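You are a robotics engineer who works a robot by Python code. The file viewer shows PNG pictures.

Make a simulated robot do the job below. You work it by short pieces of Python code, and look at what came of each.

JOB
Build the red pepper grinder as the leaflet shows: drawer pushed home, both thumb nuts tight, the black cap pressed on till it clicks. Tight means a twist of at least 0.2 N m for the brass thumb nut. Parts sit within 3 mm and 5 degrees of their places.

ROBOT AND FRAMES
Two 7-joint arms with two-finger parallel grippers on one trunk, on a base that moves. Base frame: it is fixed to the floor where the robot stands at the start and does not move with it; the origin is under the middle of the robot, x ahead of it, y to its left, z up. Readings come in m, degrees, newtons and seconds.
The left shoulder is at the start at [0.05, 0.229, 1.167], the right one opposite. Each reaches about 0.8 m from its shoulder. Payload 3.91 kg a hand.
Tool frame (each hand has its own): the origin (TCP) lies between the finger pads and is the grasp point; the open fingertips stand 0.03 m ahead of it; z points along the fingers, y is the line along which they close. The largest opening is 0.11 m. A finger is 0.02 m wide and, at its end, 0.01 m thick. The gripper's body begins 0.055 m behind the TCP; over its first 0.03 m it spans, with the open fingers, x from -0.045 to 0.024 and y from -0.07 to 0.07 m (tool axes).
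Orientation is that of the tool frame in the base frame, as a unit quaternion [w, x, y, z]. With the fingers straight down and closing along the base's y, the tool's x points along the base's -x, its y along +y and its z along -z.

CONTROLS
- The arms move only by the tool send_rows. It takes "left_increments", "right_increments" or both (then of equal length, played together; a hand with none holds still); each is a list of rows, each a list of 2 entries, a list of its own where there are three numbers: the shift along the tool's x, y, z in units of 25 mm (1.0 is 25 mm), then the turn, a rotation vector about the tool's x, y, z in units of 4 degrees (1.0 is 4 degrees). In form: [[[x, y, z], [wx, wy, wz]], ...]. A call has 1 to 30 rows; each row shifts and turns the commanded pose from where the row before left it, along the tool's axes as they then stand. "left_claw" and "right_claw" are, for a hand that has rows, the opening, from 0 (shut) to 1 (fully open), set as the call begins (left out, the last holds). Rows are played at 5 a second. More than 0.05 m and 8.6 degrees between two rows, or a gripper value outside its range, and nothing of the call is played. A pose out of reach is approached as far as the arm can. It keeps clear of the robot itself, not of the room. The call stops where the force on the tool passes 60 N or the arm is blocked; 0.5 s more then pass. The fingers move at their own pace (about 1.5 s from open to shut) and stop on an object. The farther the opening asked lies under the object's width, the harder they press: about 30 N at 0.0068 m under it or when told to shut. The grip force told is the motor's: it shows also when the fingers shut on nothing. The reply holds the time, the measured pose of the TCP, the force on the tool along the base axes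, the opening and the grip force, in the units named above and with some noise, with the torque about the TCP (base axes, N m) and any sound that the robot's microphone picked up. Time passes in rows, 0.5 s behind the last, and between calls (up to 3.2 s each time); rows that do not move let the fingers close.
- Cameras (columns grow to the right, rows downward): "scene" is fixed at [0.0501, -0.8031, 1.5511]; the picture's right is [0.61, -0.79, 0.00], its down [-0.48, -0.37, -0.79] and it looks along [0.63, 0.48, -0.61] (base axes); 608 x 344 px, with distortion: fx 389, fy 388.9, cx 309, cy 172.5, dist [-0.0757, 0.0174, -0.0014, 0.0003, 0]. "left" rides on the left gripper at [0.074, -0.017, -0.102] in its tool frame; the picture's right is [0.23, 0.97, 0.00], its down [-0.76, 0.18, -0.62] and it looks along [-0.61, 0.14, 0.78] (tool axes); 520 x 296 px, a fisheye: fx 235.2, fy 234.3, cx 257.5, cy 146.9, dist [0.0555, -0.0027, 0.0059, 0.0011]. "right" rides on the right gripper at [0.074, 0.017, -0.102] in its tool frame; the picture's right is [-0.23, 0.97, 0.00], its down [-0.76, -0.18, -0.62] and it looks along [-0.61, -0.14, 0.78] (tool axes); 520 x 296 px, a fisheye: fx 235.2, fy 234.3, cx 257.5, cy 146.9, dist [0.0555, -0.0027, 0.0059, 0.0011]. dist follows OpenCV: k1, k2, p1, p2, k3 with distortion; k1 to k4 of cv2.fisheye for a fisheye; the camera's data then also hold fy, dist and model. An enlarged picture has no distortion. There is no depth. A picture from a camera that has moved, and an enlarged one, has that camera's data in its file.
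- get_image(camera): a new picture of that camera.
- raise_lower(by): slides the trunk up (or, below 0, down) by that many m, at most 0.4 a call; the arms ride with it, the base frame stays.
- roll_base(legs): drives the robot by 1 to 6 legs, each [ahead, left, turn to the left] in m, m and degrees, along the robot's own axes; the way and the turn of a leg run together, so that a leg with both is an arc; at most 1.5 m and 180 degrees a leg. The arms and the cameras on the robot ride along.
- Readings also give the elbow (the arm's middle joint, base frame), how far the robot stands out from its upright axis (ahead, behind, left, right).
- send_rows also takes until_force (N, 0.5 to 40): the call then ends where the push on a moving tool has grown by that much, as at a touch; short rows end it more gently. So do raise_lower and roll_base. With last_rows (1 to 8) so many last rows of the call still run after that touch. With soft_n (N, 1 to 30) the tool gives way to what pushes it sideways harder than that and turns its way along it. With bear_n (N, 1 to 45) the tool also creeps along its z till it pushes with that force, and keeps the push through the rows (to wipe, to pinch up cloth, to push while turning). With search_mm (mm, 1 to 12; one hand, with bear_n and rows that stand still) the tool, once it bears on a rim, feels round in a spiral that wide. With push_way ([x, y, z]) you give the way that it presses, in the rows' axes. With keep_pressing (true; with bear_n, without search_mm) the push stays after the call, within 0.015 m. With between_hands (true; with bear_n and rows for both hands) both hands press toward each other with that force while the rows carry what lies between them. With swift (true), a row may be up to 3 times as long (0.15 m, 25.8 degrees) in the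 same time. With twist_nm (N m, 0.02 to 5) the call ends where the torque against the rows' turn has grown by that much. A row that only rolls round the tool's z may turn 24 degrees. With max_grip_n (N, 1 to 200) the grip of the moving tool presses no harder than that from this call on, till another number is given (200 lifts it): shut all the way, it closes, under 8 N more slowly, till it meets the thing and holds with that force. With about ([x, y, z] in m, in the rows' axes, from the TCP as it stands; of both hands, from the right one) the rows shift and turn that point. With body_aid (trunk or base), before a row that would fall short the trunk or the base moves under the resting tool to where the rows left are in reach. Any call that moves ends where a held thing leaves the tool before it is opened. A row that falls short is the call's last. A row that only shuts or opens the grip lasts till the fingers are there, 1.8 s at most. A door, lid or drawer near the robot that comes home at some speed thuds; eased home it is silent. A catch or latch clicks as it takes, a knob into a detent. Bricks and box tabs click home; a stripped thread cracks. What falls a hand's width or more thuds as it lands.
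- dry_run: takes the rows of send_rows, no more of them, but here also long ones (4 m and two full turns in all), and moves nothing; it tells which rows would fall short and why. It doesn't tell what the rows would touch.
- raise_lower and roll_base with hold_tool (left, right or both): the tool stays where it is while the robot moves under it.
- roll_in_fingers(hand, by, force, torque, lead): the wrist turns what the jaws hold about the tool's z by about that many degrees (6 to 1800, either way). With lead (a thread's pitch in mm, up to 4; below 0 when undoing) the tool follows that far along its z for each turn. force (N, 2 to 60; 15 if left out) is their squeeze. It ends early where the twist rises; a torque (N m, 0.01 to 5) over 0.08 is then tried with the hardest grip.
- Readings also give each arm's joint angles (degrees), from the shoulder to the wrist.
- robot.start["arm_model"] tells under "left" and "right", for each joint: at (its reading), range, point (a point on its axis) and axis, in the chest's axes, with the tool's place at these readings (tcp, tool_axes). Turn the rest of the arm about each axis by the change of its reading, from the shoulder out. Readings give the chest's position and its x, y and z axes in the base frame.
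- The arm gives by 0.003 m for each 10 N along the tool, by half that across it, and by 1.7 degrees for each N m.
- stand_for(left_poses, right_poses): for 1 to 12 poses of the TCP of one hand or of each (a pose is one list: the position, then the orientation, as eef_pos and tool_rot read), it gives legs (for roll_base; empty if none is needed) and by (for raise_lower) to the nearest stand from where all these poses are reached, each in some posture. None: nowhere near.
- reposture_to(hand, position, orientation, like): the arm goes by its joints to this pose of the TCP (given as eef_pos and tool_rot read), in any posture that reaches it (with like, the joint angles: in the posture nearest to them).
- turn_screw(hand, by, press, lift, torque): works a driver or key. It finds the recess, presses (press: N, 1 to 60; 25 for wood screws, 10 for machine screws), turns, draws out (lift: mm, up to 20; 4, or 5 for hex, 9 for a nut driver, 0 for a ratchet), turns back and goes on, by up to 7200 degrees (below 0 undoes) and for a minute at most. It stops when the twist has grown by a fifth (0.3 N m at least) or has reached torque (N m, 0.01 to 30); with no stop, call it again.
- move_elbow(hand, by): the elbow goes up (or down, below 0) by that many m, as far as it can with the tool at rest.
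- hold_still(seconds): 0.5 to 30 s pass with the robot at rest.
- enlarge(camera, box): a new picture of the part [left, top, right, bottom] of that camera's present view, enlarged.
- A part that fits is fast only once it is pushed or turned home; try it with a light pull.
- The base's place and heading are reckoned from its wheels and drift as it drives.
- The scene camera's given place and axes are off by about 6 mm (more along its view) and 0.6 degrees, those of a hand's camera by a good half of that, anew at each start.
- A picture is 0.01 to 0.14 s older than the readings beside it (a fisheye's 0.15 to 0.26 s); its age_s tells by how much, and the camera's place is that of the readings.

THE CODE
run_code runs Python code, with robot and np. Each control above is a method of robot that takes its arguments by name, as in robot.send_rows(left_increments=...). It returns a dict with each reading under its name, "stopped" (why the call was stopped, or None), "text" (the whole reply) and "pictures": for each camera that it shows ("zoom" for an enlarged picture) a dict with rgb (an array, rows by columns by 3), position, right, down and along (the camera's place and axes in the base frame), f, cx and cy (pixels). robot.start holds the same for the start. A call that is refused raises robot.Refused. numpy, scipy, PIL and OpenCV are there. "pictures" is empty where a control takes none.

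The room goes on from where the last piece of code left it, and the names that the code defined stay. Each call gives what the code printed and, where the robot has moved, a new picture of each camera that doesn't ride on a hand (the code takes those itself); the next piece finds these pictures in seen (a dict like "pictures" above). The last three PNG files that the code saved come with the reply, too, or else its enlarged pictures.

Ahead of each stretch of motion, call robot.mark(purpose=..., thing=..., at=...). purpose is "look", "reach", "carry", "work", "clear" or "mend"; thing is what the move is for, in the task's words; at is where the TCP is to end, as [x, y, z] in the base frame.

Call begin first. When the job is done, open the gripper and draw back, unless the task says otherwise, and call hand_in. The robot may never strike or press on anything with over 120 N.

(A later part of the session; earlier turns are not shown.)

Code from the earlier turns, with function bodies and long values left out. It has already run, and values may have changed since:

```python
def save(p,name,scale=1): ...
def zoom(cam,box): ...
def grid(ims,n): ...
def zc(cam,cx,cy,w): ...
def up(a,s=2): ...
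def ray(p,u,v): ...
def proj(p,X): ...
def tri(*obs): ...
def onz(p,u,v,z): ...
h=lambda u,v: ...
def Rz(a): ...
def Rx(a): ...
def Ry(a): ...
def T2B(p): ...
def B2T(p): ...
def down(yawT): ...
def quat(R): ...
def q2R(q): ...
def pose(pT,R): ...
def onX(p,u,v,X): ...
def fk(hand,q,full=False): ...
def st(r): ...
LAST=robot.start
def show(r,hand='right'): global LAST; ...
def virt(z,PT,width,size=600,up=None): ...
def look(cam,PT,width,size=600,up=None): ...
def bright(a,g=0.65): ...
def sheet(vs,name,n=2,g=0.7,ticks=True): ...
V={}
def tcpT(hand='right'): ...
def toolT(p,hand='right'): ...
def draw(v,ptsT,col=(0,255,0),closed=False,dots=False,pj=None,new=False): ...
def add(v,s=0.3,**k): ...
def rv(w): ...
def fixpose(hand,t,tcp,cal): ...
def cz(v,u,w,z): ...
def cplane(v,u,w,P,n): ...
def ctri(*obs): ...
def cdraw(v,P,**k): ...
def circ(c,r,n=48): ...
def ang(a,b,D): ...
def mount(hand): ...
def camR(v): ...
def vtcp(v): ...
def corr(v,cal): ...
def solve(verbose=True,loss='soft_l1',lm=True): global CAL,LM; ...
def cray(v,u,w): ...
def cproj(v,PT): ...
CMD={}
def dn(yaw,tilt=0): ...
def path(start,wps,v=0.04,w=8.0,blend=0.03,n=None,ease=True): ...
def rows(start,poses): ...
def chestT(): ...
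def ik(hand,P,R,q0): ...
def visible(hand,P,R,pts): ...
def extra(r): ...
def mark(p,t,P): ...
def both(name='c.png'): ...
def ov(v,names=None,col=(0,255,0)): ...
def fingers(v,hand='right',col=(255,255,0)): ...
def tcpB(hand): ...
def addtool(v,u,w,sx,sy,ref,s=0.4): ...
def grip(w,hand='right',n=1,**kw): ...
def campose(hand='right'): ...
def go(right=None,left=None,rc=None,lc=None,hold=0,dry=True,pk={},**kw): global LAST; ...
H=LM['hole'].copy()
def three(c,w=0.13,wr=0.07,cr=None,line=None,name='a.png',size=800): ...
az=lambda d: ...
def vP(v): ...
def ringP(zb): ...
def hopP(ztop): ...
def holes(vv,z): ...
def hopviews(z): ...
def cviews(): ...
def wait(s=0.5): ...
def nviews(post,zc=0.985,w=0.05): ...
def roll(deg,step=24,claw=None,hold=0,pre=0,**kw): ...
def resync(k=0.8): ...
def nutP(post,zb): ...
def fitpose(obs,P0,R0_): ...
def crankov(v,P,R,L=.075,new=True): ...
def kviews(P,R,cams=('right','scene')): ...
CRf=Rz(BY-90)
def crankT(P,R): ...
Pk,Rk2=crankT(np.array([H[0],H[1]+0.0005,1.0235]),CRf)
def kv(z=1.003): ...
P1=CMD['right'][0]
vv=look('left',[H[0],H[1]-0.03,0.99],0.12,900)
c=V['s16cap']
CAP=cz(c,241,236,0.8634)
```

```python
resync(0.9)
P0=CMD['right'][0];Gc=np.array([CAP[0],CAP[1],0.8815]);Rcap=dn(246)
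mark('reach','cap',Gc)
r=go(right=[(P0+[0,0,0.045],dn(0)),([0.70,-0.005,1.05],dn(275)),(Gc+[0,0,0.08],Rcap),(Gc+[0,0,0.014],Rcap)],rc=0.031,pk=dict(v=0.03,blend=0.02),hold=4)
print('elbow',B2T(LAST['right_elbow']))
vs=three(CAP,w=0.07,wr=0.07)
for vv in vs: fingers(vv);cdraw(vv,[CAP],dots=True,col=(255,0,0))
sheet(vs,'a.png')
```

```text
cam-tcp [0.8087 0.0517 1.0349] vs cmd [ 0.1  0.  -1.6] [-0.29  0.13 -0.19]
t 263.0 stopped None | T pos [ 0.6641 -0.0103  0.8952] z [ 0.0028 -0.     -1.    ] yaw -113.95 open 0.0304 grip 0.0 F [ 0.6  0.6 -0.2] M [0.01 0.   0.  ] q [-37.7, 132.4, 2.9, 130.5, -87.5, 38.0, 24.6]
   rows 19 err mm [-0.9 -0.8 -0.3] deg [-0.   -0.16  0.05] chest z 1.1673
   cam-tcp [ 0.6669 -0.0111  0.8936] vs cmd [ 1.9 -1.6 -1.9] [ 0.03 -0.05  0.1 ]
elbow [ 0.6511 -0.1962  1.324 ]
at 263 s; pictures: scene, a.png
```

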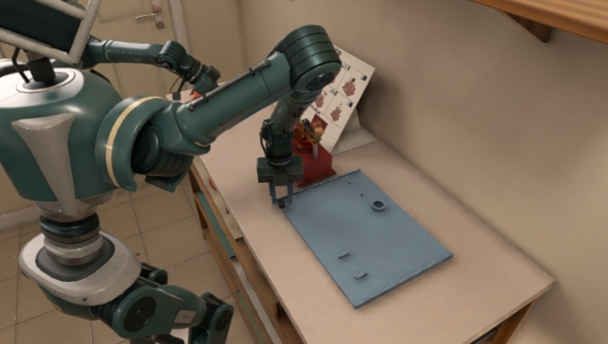

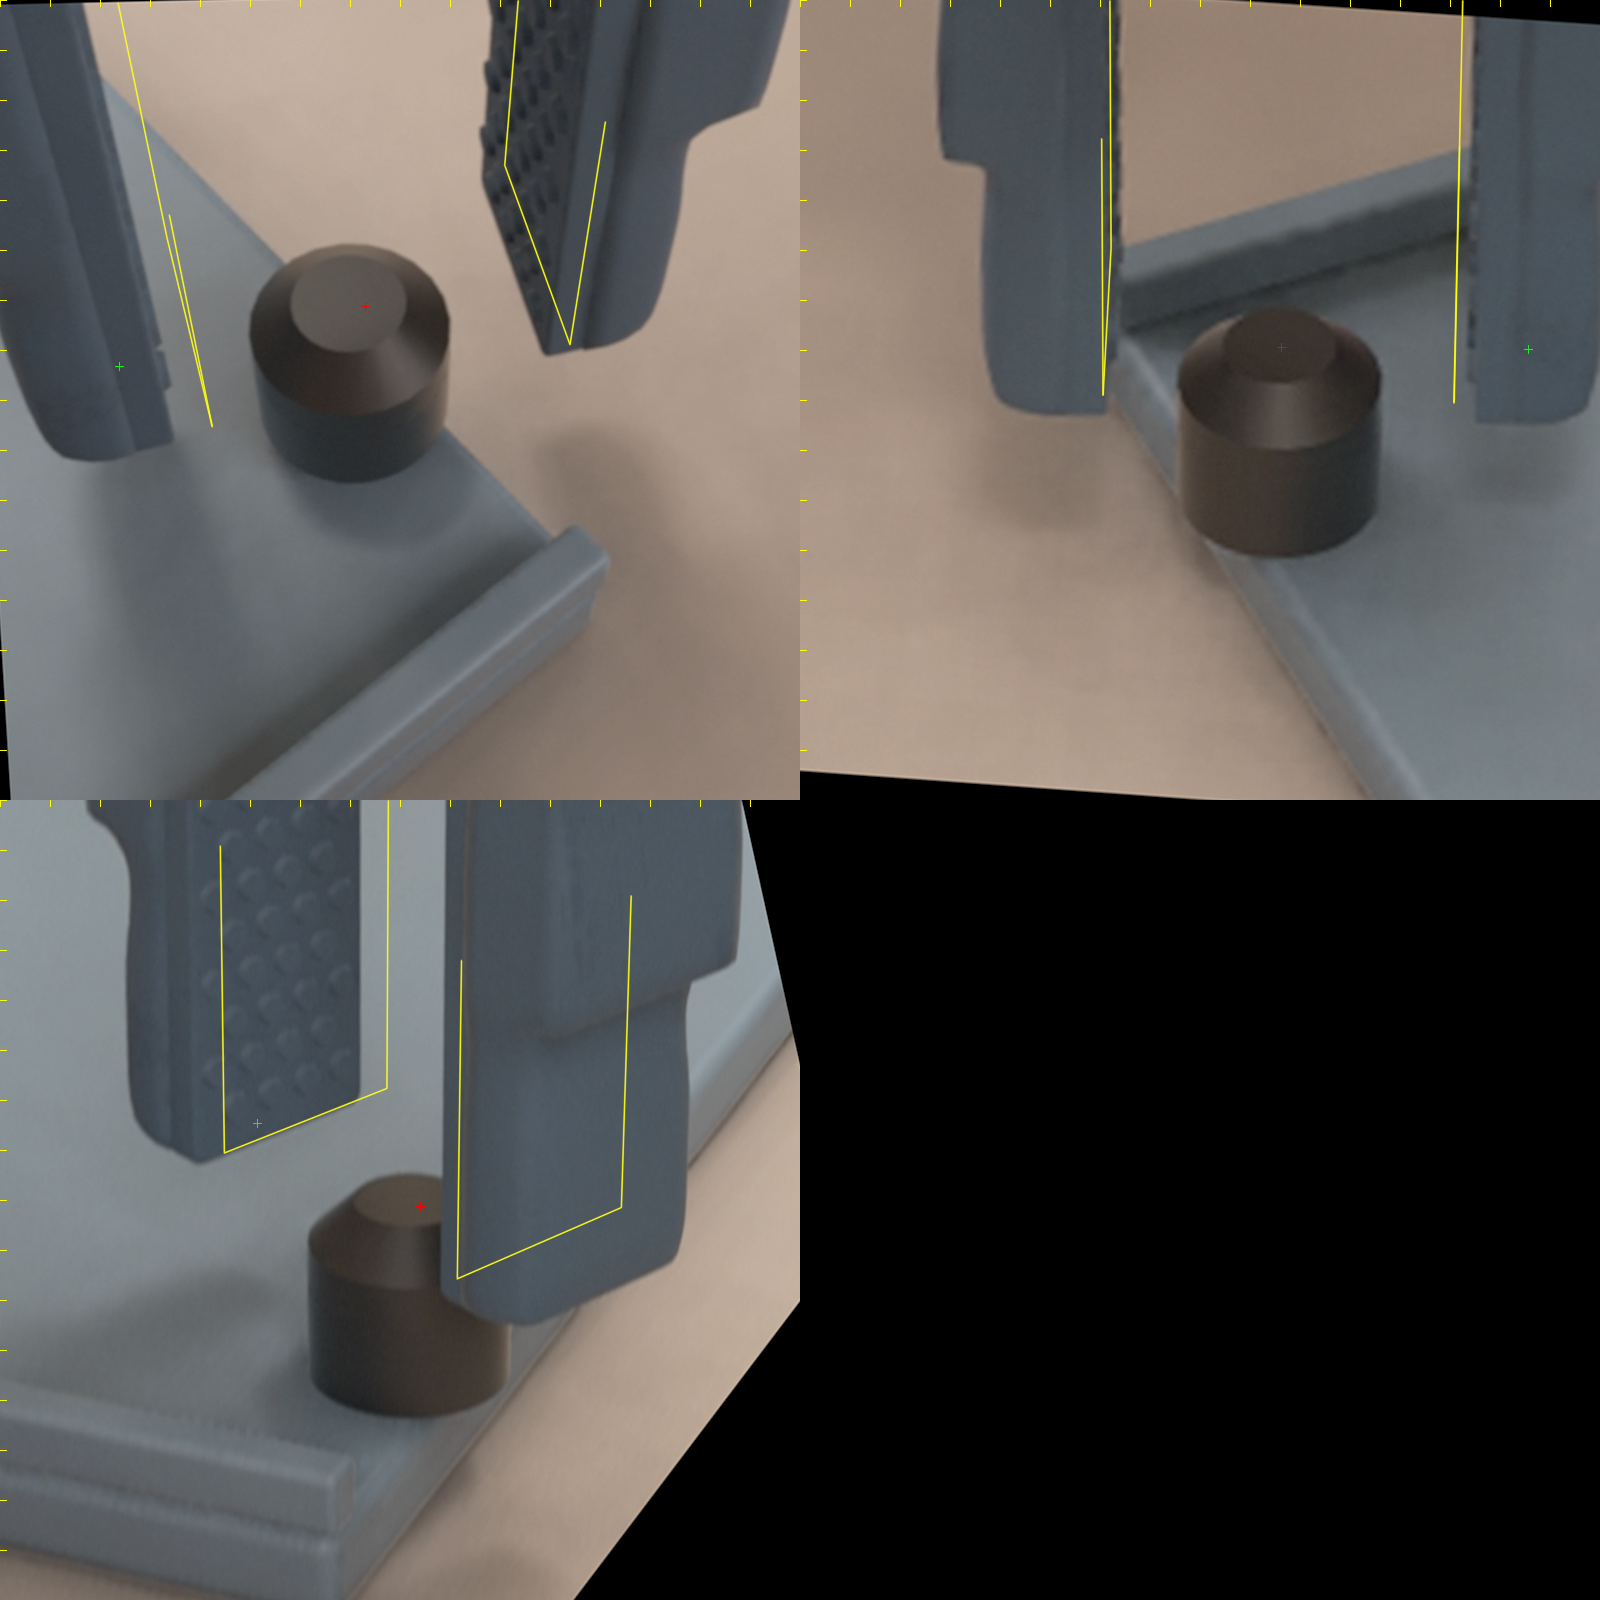

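```python
rel=cz(vs[0],348.5,303,0.8628)-vP(vs[0]);print(rel)
Gc2=CMD['right'][0]+[-0.0009,0.0004,-0.0132]
r=go(right=[(Gc2+[0,0,0.008],Rcap),(Gc2,Rcap)],pk=dict(v=0.007))
r=grip(0,n=2)
V['s22']=look('scene',CAP,0.06,800)
PIN=np.array([H[0],H[1]-0.0014,1.008])
Pc_=np.array([PIN[0]-0.0005,PIN[1]+0.0005,1.013+(Gc2[2]-0.847)]);Rcap2=dn(241)
mark('carry','cap',Pc_+[0,0,-0.013])
r=go(right=[(Gc2+[0,0,0.09],Rcap),(Pc_+[-0.07,-0.03,0.018],Rcap2),(Pc_+[0,0,0.018],Rcap2),(Pc_,Rcap2)],pk=dict(v=0.02,blend=0.02),hold=5)
def capv(z=1.012):
    out=[look(cam,[H[0],H[1],z],0.05,650) for cam in ('right','scene','left')]
    for vv in out: cdraw(vv,[PIN+[0,0,-.04],PIN+[0,0,.04]])
    sheet(out,'a.png',3,g=0.55);return out
Q1=capv();sheet([V['s22']],'b.png',1)
```

```text
[-0.0012  0.0001 -0.0308]
t 263.9 stopped None | T pos [ 0.6646 -0.0088  0.8822] z [ 0.0028 -0.     -1.    ] yaw -113.95 open 0.0304 grip 0.0 F [-0.2 -0.3 -0.1] M [ 0.03 -0.02 -0.01] q [-41.3, 132.8, 3.7, 129.8, -90.7, 36.4, 27.5]
   rows 3 err mm [ 0.5  0.3 -0.1] deg [-0.   -0.16  0.05] chest z 1.1673
   cam-tcp [ 0.6653 -0.0105  0.8814] vs cmd [ 1.2 -1.5 -0.9] [-0.05 -0.02  0.05]
t 264.9 stopped None | T pos [ 0.6646 -0.0088  0.8823] z [ 0.0028 -0.     -1.    ] yaw -113.95 open 0.0172 grip 29.8 F [ 0.   1.2 -0.2] M [-0.04 -0.01  0.  ] q [-41.3, 132.8, 3.7, 129.8, -90.7, 36.4, 27.5]
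t 269.6 stopped None | T pos [0.8075 0.124  1.0475] z [ 0.0013 -0.0015 -1.    ] yaw -118.95 open 0.0172 grip 29.1 F [-1.   0.7  0.4] M [0.01 0.01 0.01] q [-48.3, 141.6, 37.6, 87.6, -55.7, 71.4, 2.8]
   rows 18 err mm [ 1.  -0.  -0.8] deg [-0.08 -0.08  0.05] chest z 1.1671
   cam-tcp [0.808  0.1232 1.0478] vs cmd [ 1.5 -0.9 -0.5] [ 0.06 -0.14 -0.01]
at 270 s; pictures: scene, a.png, b.png
```

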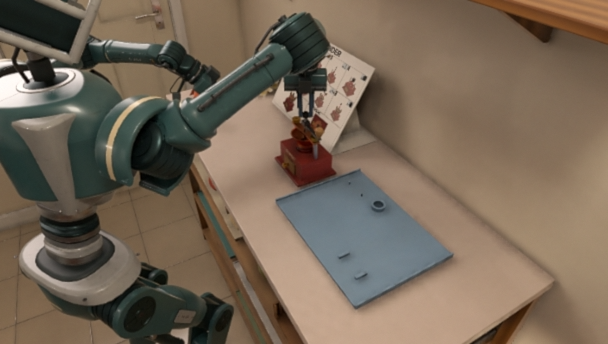

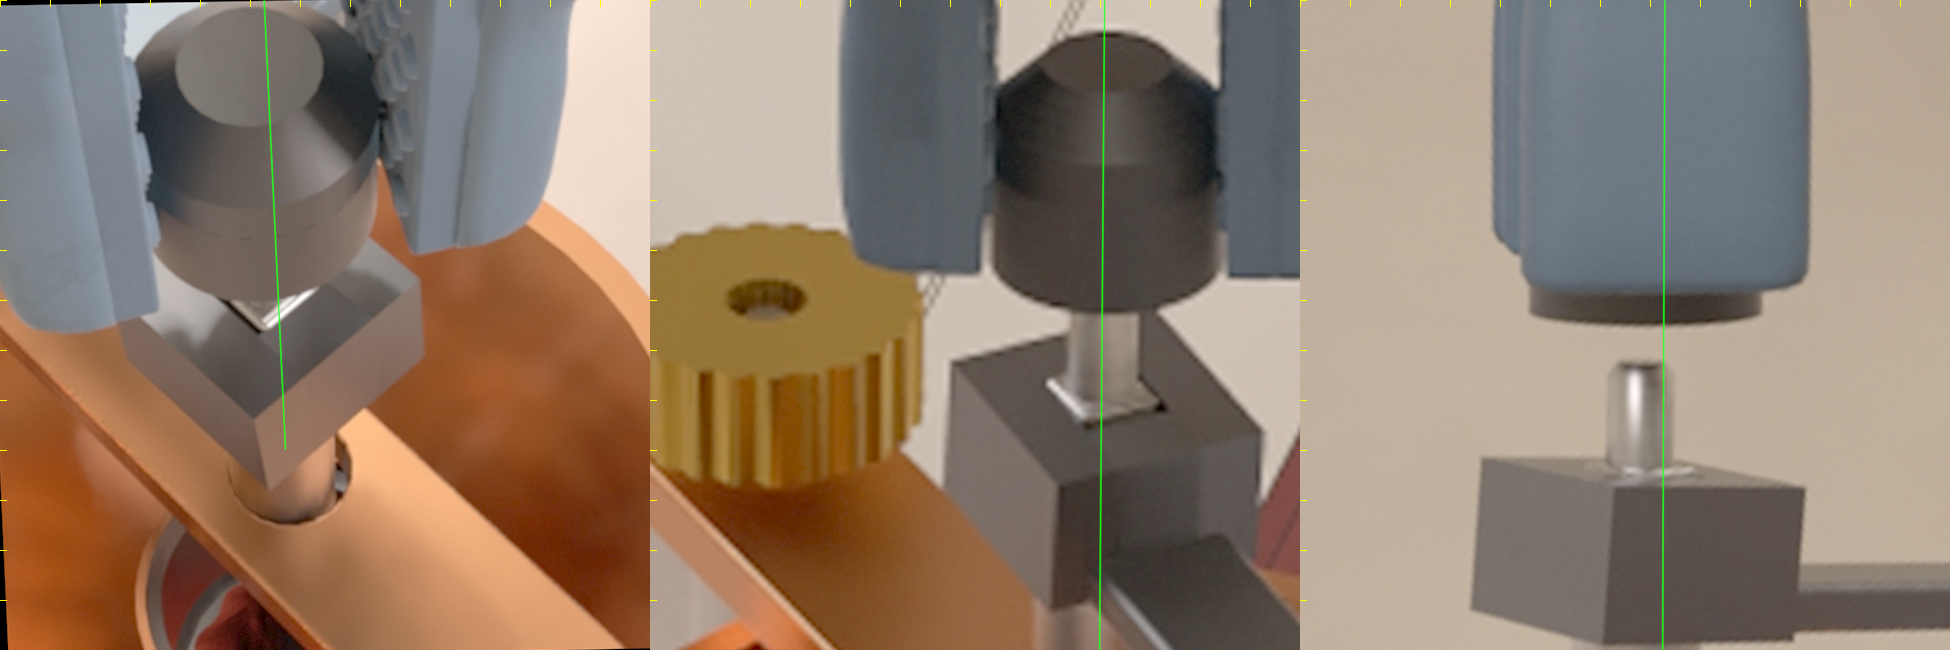

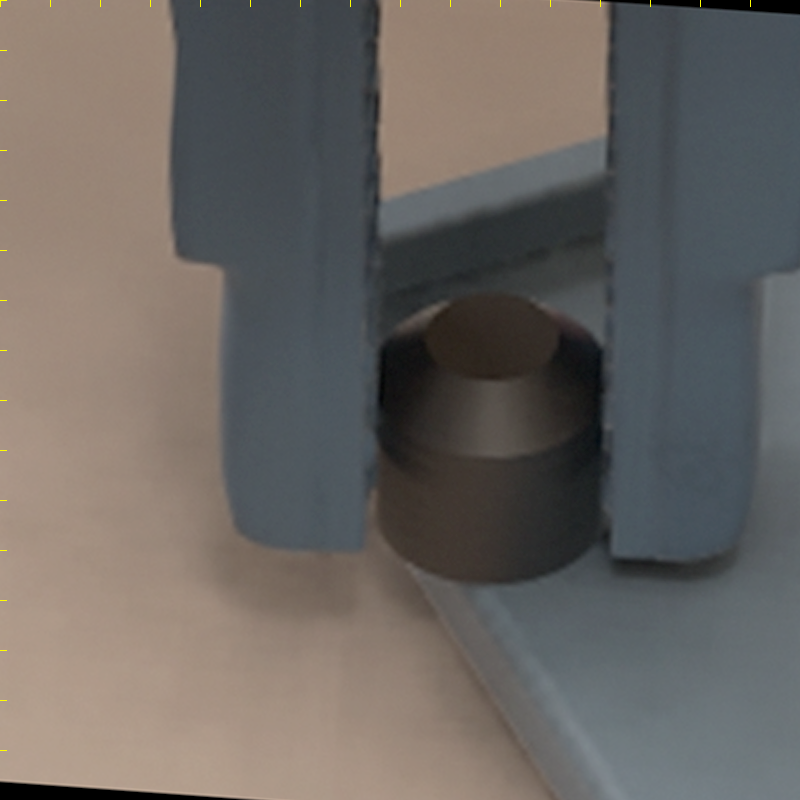

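```python
print(CMD['right'][0], Pc_)
capv(1.01)
```

```text
[0.8065 0.1241 1.0483] [0.8065 0.1241 1.0483]
at 270 s; pictures: a.png
```

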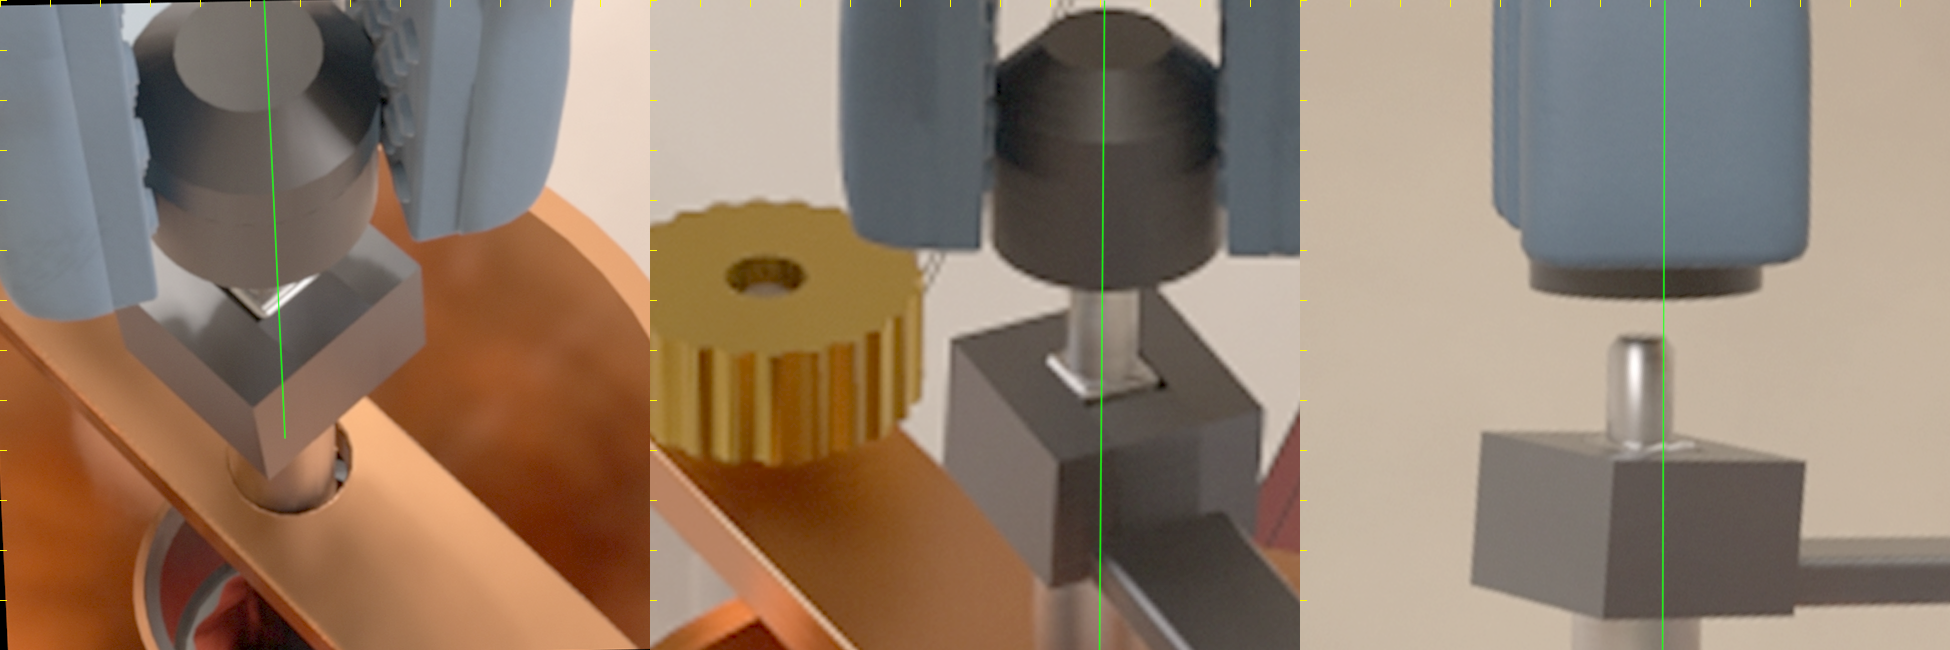

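```python
P1=Pc_+np.array([0.0002,0.0004,-0.002]);P2=Pc_+np.array([0.0002,0.0004,-0.012])
mark('carry','black cap',P2)
r=go(right=[(P1,Rcap2),(P2,Rcap2)],pk=dict(v=0.0015),until_force=5,hold=3)
capv(1.005)
```

```text
t 272.4 stopped None | T pos [0.8058 0.1261 1.0374] z [ 0.003   0.0027 -1.    ] yaw -118.95 open 0.0172 grip 30.3 F [-0.  -0.2  3.4] M [ 0.01  0.   -0.02] q [-49.2, 141.7, 37.1, 88.1, -56.2, 69.8, 3.2]
   rows 10 err mm [-0.9  1.7  1.1] deg [ 0.15 -0.17  0.05] chest z 1.1671
   cam-tcp [0.8072 0.1245 1.0377] vs cmd [0.5 0.  1.4] [ 0.11 -0.2   0.08]
at 272 s; pictures: scene, a.png
```

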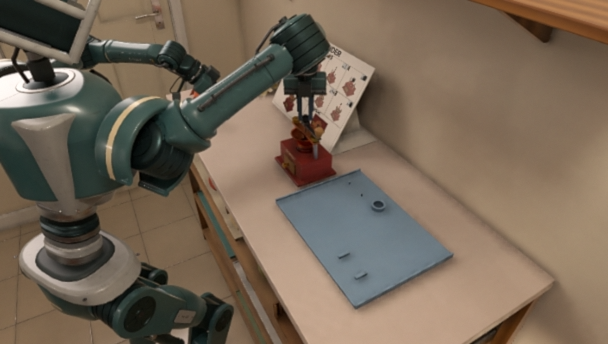

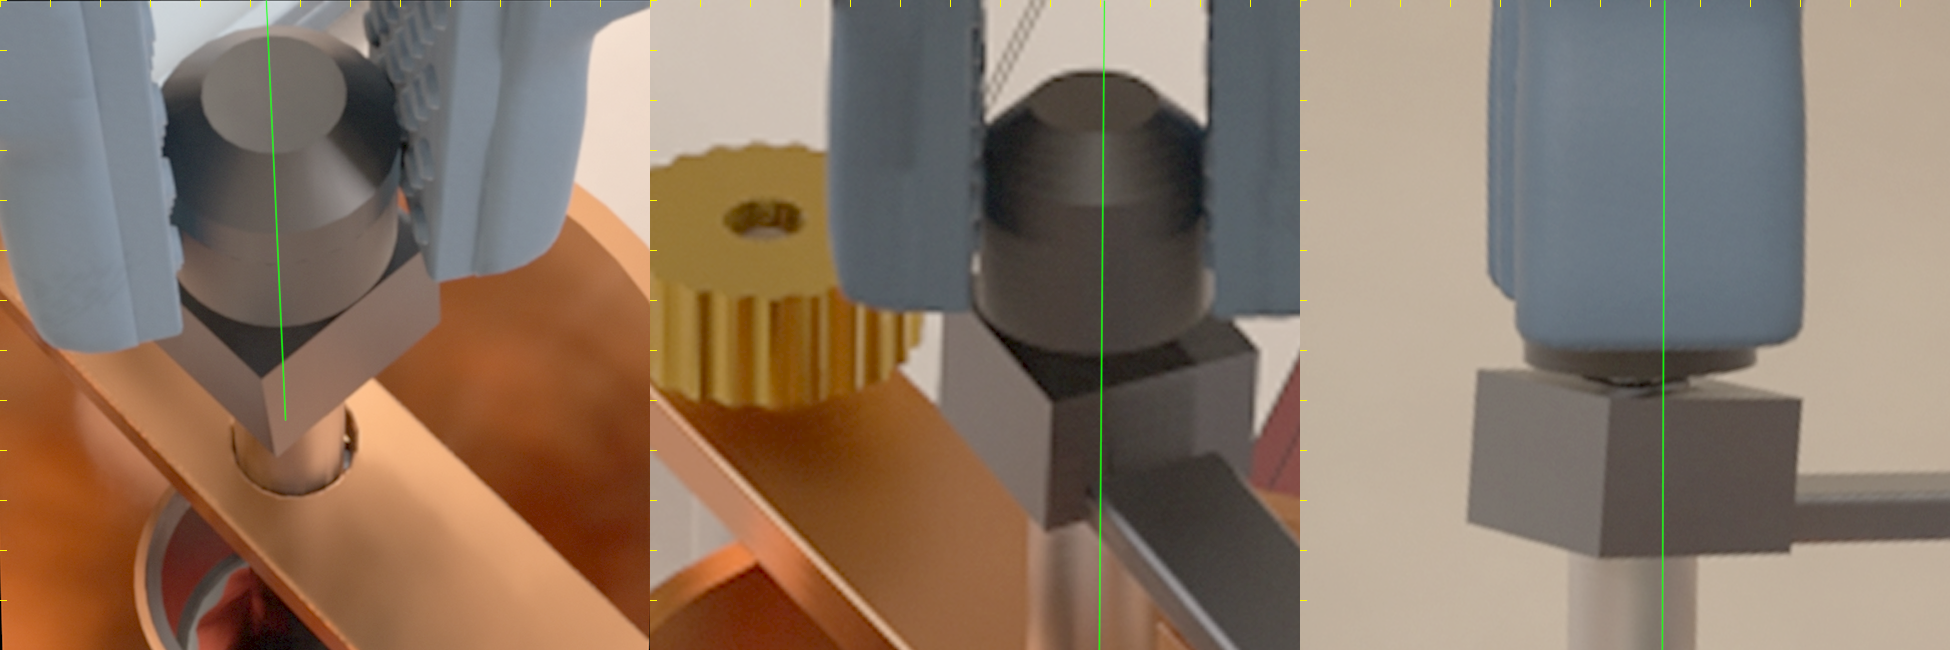

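```python
P3=P2+np.array([0,0,-0.007])
mark('work','black cap',P2+[0,0,-0.001])
r=go(right=[(P3,Rcap2)],pk=dict(v=0.001),until_force=28,hold=3)
print(r['text'])
capv(1.005)
```

```text
t 274.8 stopped None | T pos [0.8066 0.1257 1.0356] z [ 0.0059  0.0054 -1.    ] yaw -118.95 open 0.0172 grip 30.0 F [-0.1  0.2 12.3] M [-0.02  0.05  0.05] q [-49.5, 141.9, 37.1, 88.0, -56.3, 69.4, 3.2]
   rows 8 err mm [-0.1  1.3  6.3] deg [ 0.31 -0.34  0.05] chest z 1.1681
   cam-tcp [0.8069 0.1253 1.0357] vs cmd [0.2 0.8 6.4] [ 0.34 -0.37  0.09]
   >> heard: snap
t: 274.8
left_eef_pos: [0.7118, 0.0281, 1.0306]
left_tool_rot: [0.337, 0.308, 0.882, -0.118]
left_contact_force: [-0.3, -0.1, 0.0]
left_mean force: [0.33, 0.28, 0.26]
left_ft_torque: [0.01, -0.03, 0.02]
left_opening: 0.012
left_gripper_force: 0.0
left_joint angles: [88.1, 26.6, -87.1, 108.1, -115.0, 57.4, -142.3]
left_elbow: [0.4867, 0.3821, 1.1583]
right_eef_pos: [0.7895, -0.2077, 1.0356]
right_tool_rot: [0.0, 0.947, 0.321, 0.004]
right_contact_force: [0.0, 0.2, 12.3]
right_mean force: [-0.13, -0.14, 12.68]
right_ft_torque: [0.0, 0.05, 0.05]
right_opening: 0.0172
right_gripper_force: 30.0
right_joint angles: [-49.5, 141.9, 37.1, 88.0, -56.3, 69.4, 3.2]
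right_elbow: [0.5642, -0.3814, 1.3179]
right joints allow a turn about the tool's z of: [170.0, -180.0]
trunk travel left (down, up): [-0.388, 0.115]
robot x, y, heading: [0.2299, -0.0315, 11.6]
stands out: [0.607, 0.295, 0.406, 0.484]
chest position: [0.2304, -0.0288, 1.1681]
chest axes: [[0.9789, 0.2044, 0.0011], [-0.2044, 0.9789, -0.0006], [-0.0012, 0.0004, 1.0]]
heard: snap
at 275 s; pictures: scene, a.png
```

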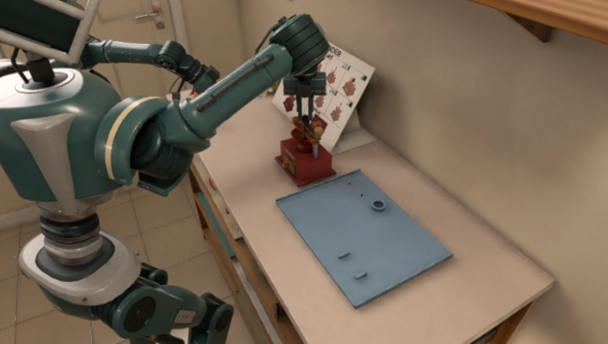

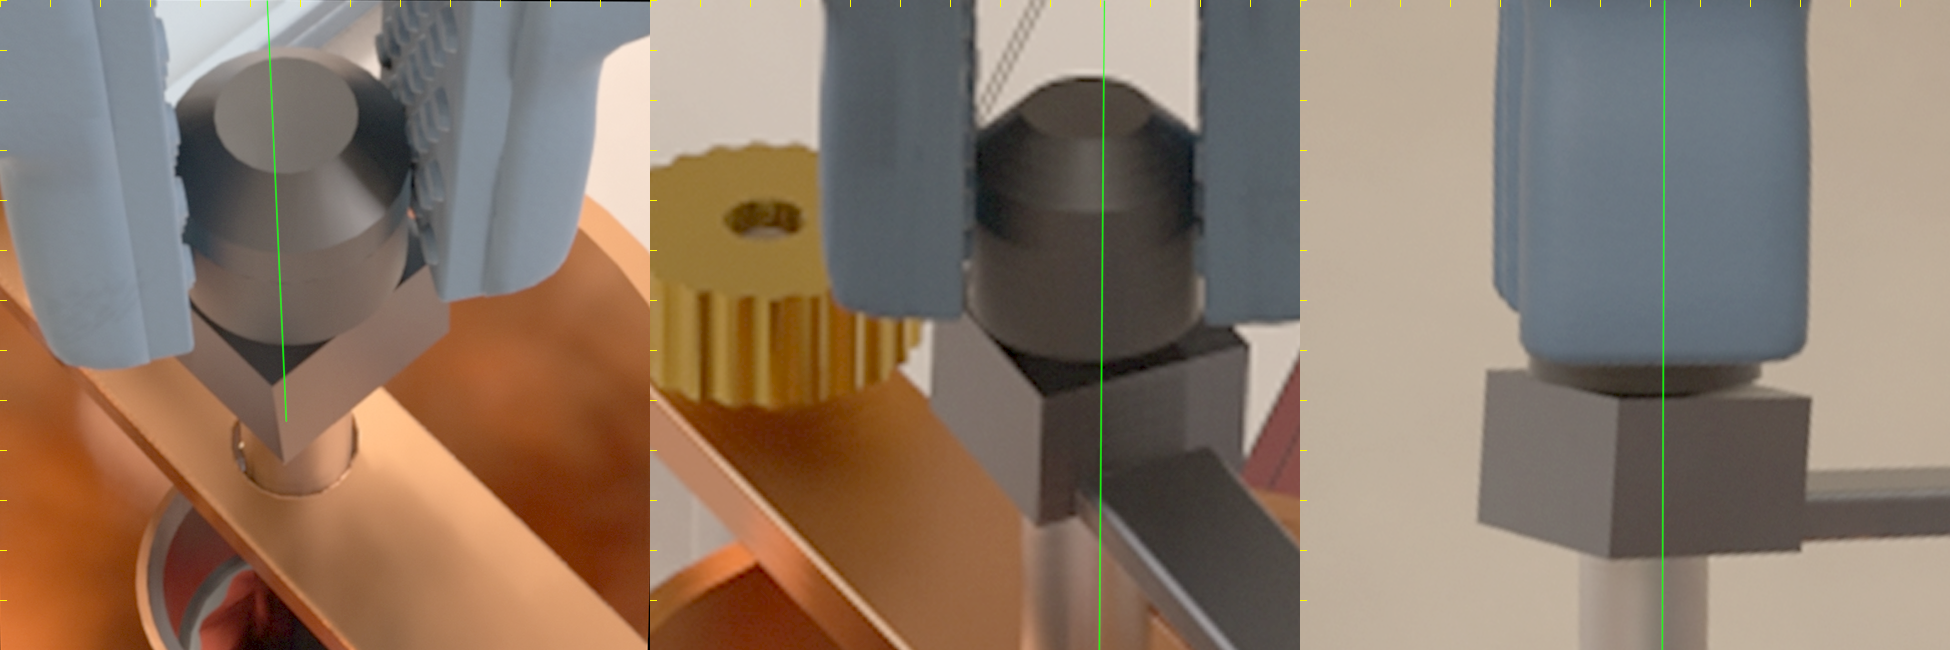

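```python
print(CRf)
vs=[look(cam,[0.807,0.085,0.998],0.13,900) for cam in ('scene','left')]
for v in vs: crankov(v,np.array([H[0],H[1],0.998]),CRf)
sheet(vs,'a.png',2,g=0.6)
```

```text
[[ 0.0087  1.      0.    ]
 [-1.      0.0087 -0.    ]
 [-0.      0.      1.    ]]
at 275 s; pictures: a.png
```

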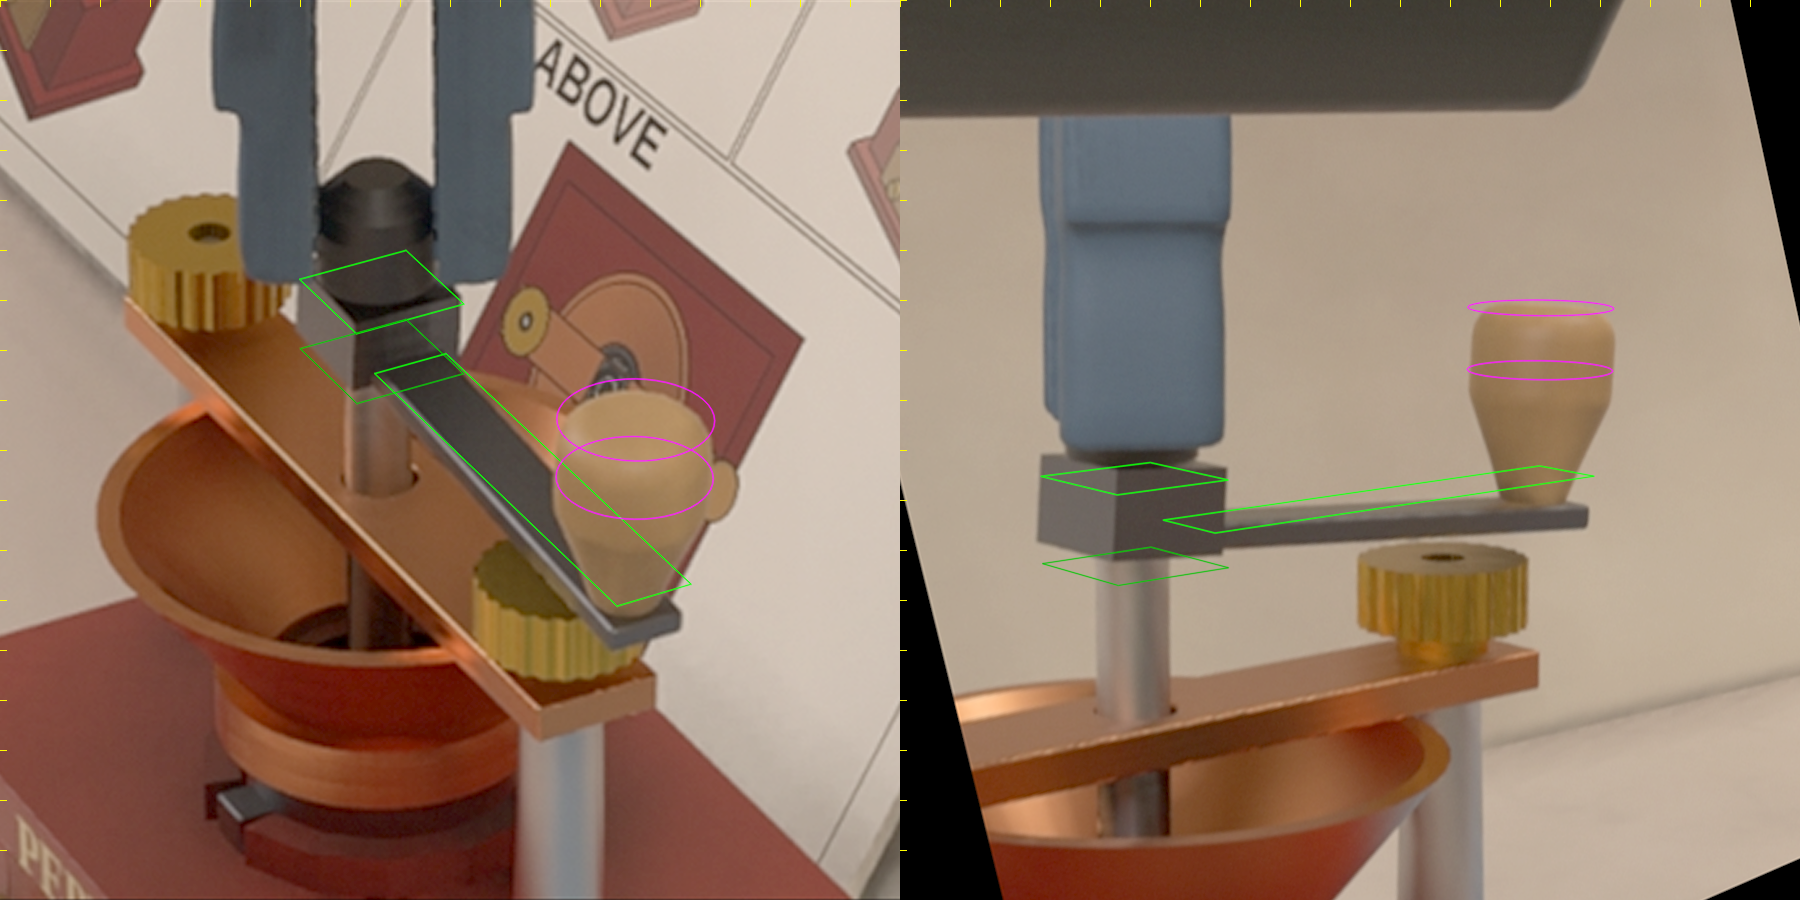

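```python
P4=np.array([P2[0],P2[1],1.0385])
mark('work','black cap',P4)
r=go(right=[(P4,Rcap2)],pk=dict(v=0.002),hold=4)
capv(1.005)
```

```text
t 276.9 stopped None | T pos [0.8072 0.1245 1.0365] z [ 0.0001  0.0028 -1.    ] yaw -118.84 open 0.0172 grip 30.3 F [ 0.   0.7 -1.6] M [ 0.03  0.01 -0.01] q [-49.2, 141.8, 37.0, 88.0, -56.0, 69.8, 3.0]
   rows 6 err mm [ 0.5 -0.  -2. ] deg [ 0.16 -0.01  0.16] chest z 1.1673
   cam-tcp [0.8081 0.1229 1.0361] vs cmd [ 1.4 -1.6 -2.4] [ 0.12 -0.04  0.1 ]
at 277 s; pictures: scene, a.png
```

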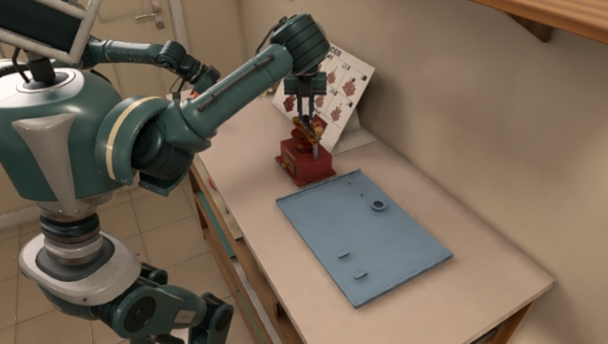

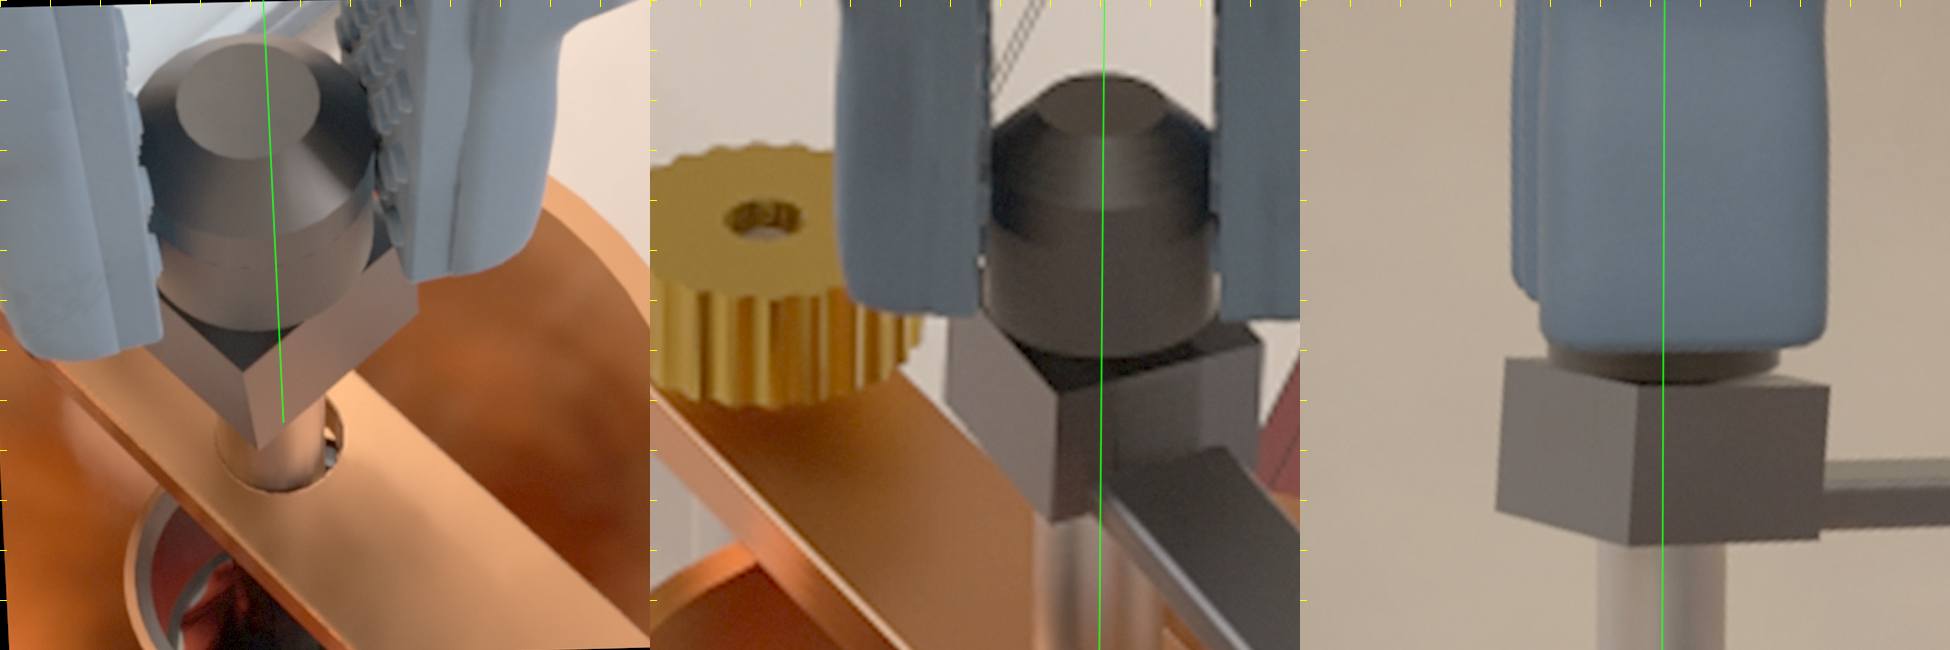

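```python
P5=np.array([P2[0],P2[1]+0.0003,1.0355]);P6=P5+[0,0,0.05];P7=np.array([0.72,-0.02,1.14])
mark('clear','black cap',P7)
r=go(right=[(P5,Rcap2)],rc=0.04,pk=dict(v=0.003),hold=2)
assert r['right_opening']>0.03
r=go(right=[(P6,Rcap2),(P7,Rcap2)],pk=dict(v=0.02),hold=2)
vs=[look(cam,[0.807,0.085,0.998],0.13,900) for cam in ('scene','left')]
for v in vs: crankov(v,np.array([H[0],H[1],0.998]),CRf)
sheet(vs,'a.png',2,g=0.6)
vs2=[look(cam,[0.80,0.12,0.93],0.26,900) for cam in ('scene','left')]
sheet(vs2,'b.png',2,g=0.6)
```

```text
t 278.5 stopped None | T pos [0.8061 0.123  1.0353] z [ 0.0001  0.0028 -1.    ] yaw -118.84 open 0.0403 grip 0.1 F [ 0.2 -0.8 -0.6] M [-0.01 -0.02  0.  ] q [-49.4, 141.7, 36.8, 88.3, -56.1, 69.5, 3.2]
   rows 3 err mm [-0.6 -1.8 -0.2] deg [ 0.16 -0.01  0.16] chest z 1.1673
   cam-tcp [0.8063 0.1242 1.0339] vs cmd [-0.4 -0.6 -1.6] [ 0.09 -0.05  0.03]
t 281.6 stopped None | T pos [ 0.7205 -0.0205  1.1383] z [ 0.0001  0.0028 -1.    ] yaw -118.84 open 0.0403 grip 0.0 F [ 0.9  0.9 -0.6] M [-0.04  0.01 -0.04] q [-11.6, 114.8, 28.6, 113.9, -61.5, 93.3, 7.8]
   rows 13 err mm [ 0.5 -0.5 -1.7] deg [ 0.16 -0.01  0.16] chest z 1.1677
   cam-tcp [ 0.7217 -0.02    1.1373] vs cmd [ 1.7  0.  -2.7] [ 0.18 -0.23  0.03]
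at 282 s; pictures: scene, a.png, b.png
```

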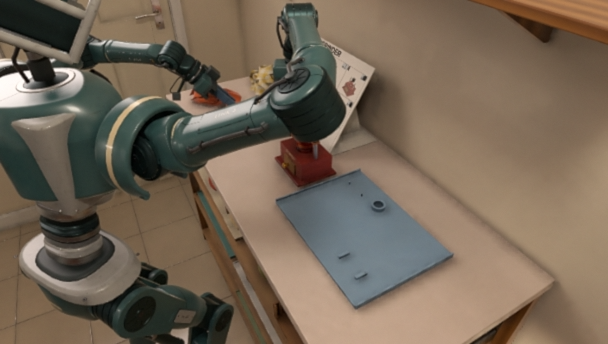

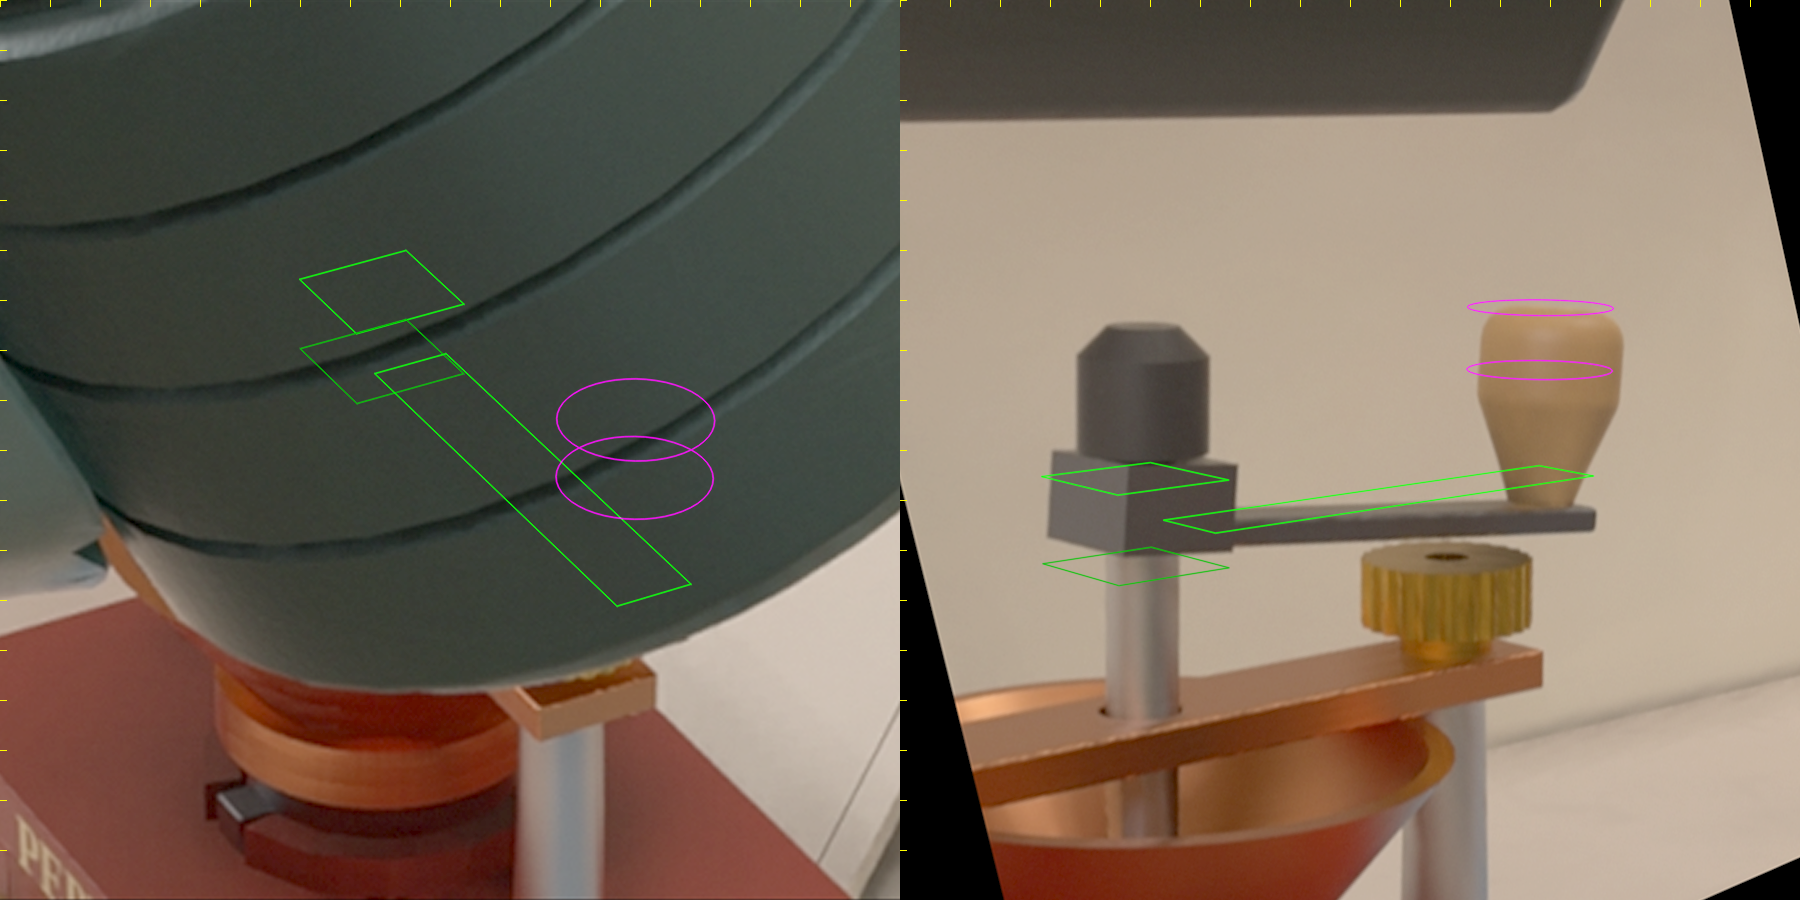

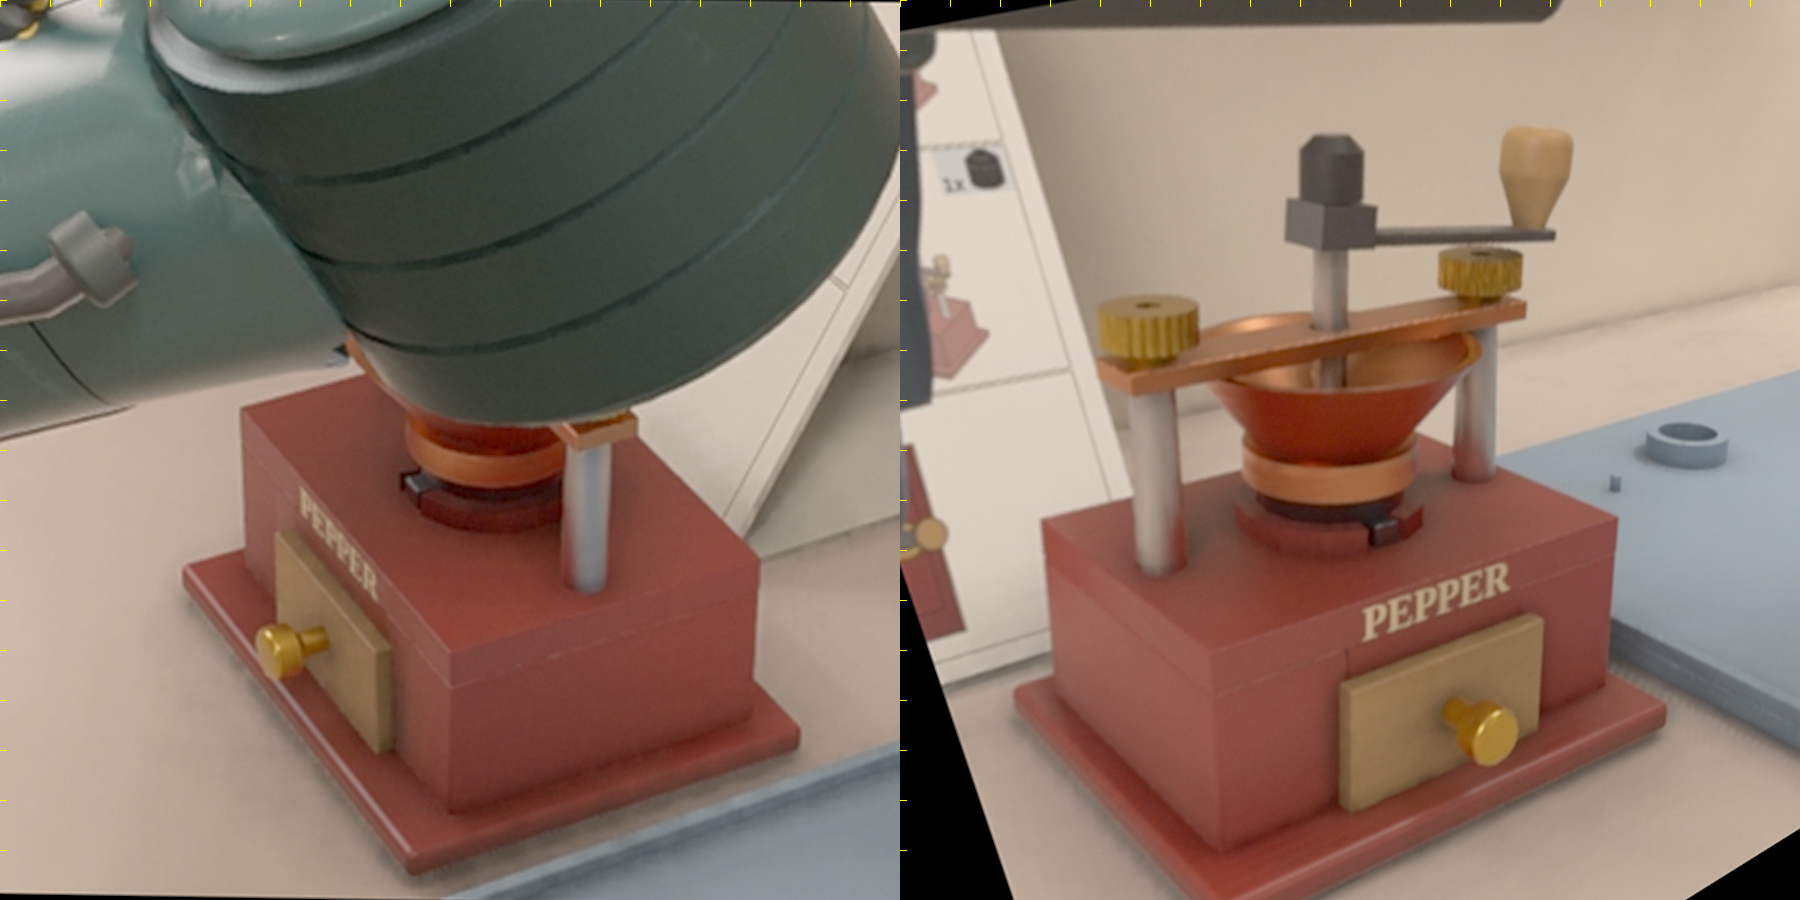

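```python
va=look('left',[0.807,0.085,0.985],0.11,1500)
sheet([va],'a.png',1,g=0.6)
vb=look('left',[H[0],H[1],1.000],0.05,900)
try:
    vc=look('right',[0.807,0.10,0.98],0.16,900)
    sheet([vb,vc],'b.png',2,g=0.6)
except Exception as e:
    print(e);sheet([vb],'b.png',1,g=0.6)
print(va.keys())
```

```text
-7.698115093923747 is not a number from 0 to 296
dict_keys(['rgb', 'position', 'right', 'down', 'along', 'f', 'cx', 'cy', 'Rc', 'src', 'cam', 't', 'tcp'])
at 282 s; pictures: a.png, b.png
```

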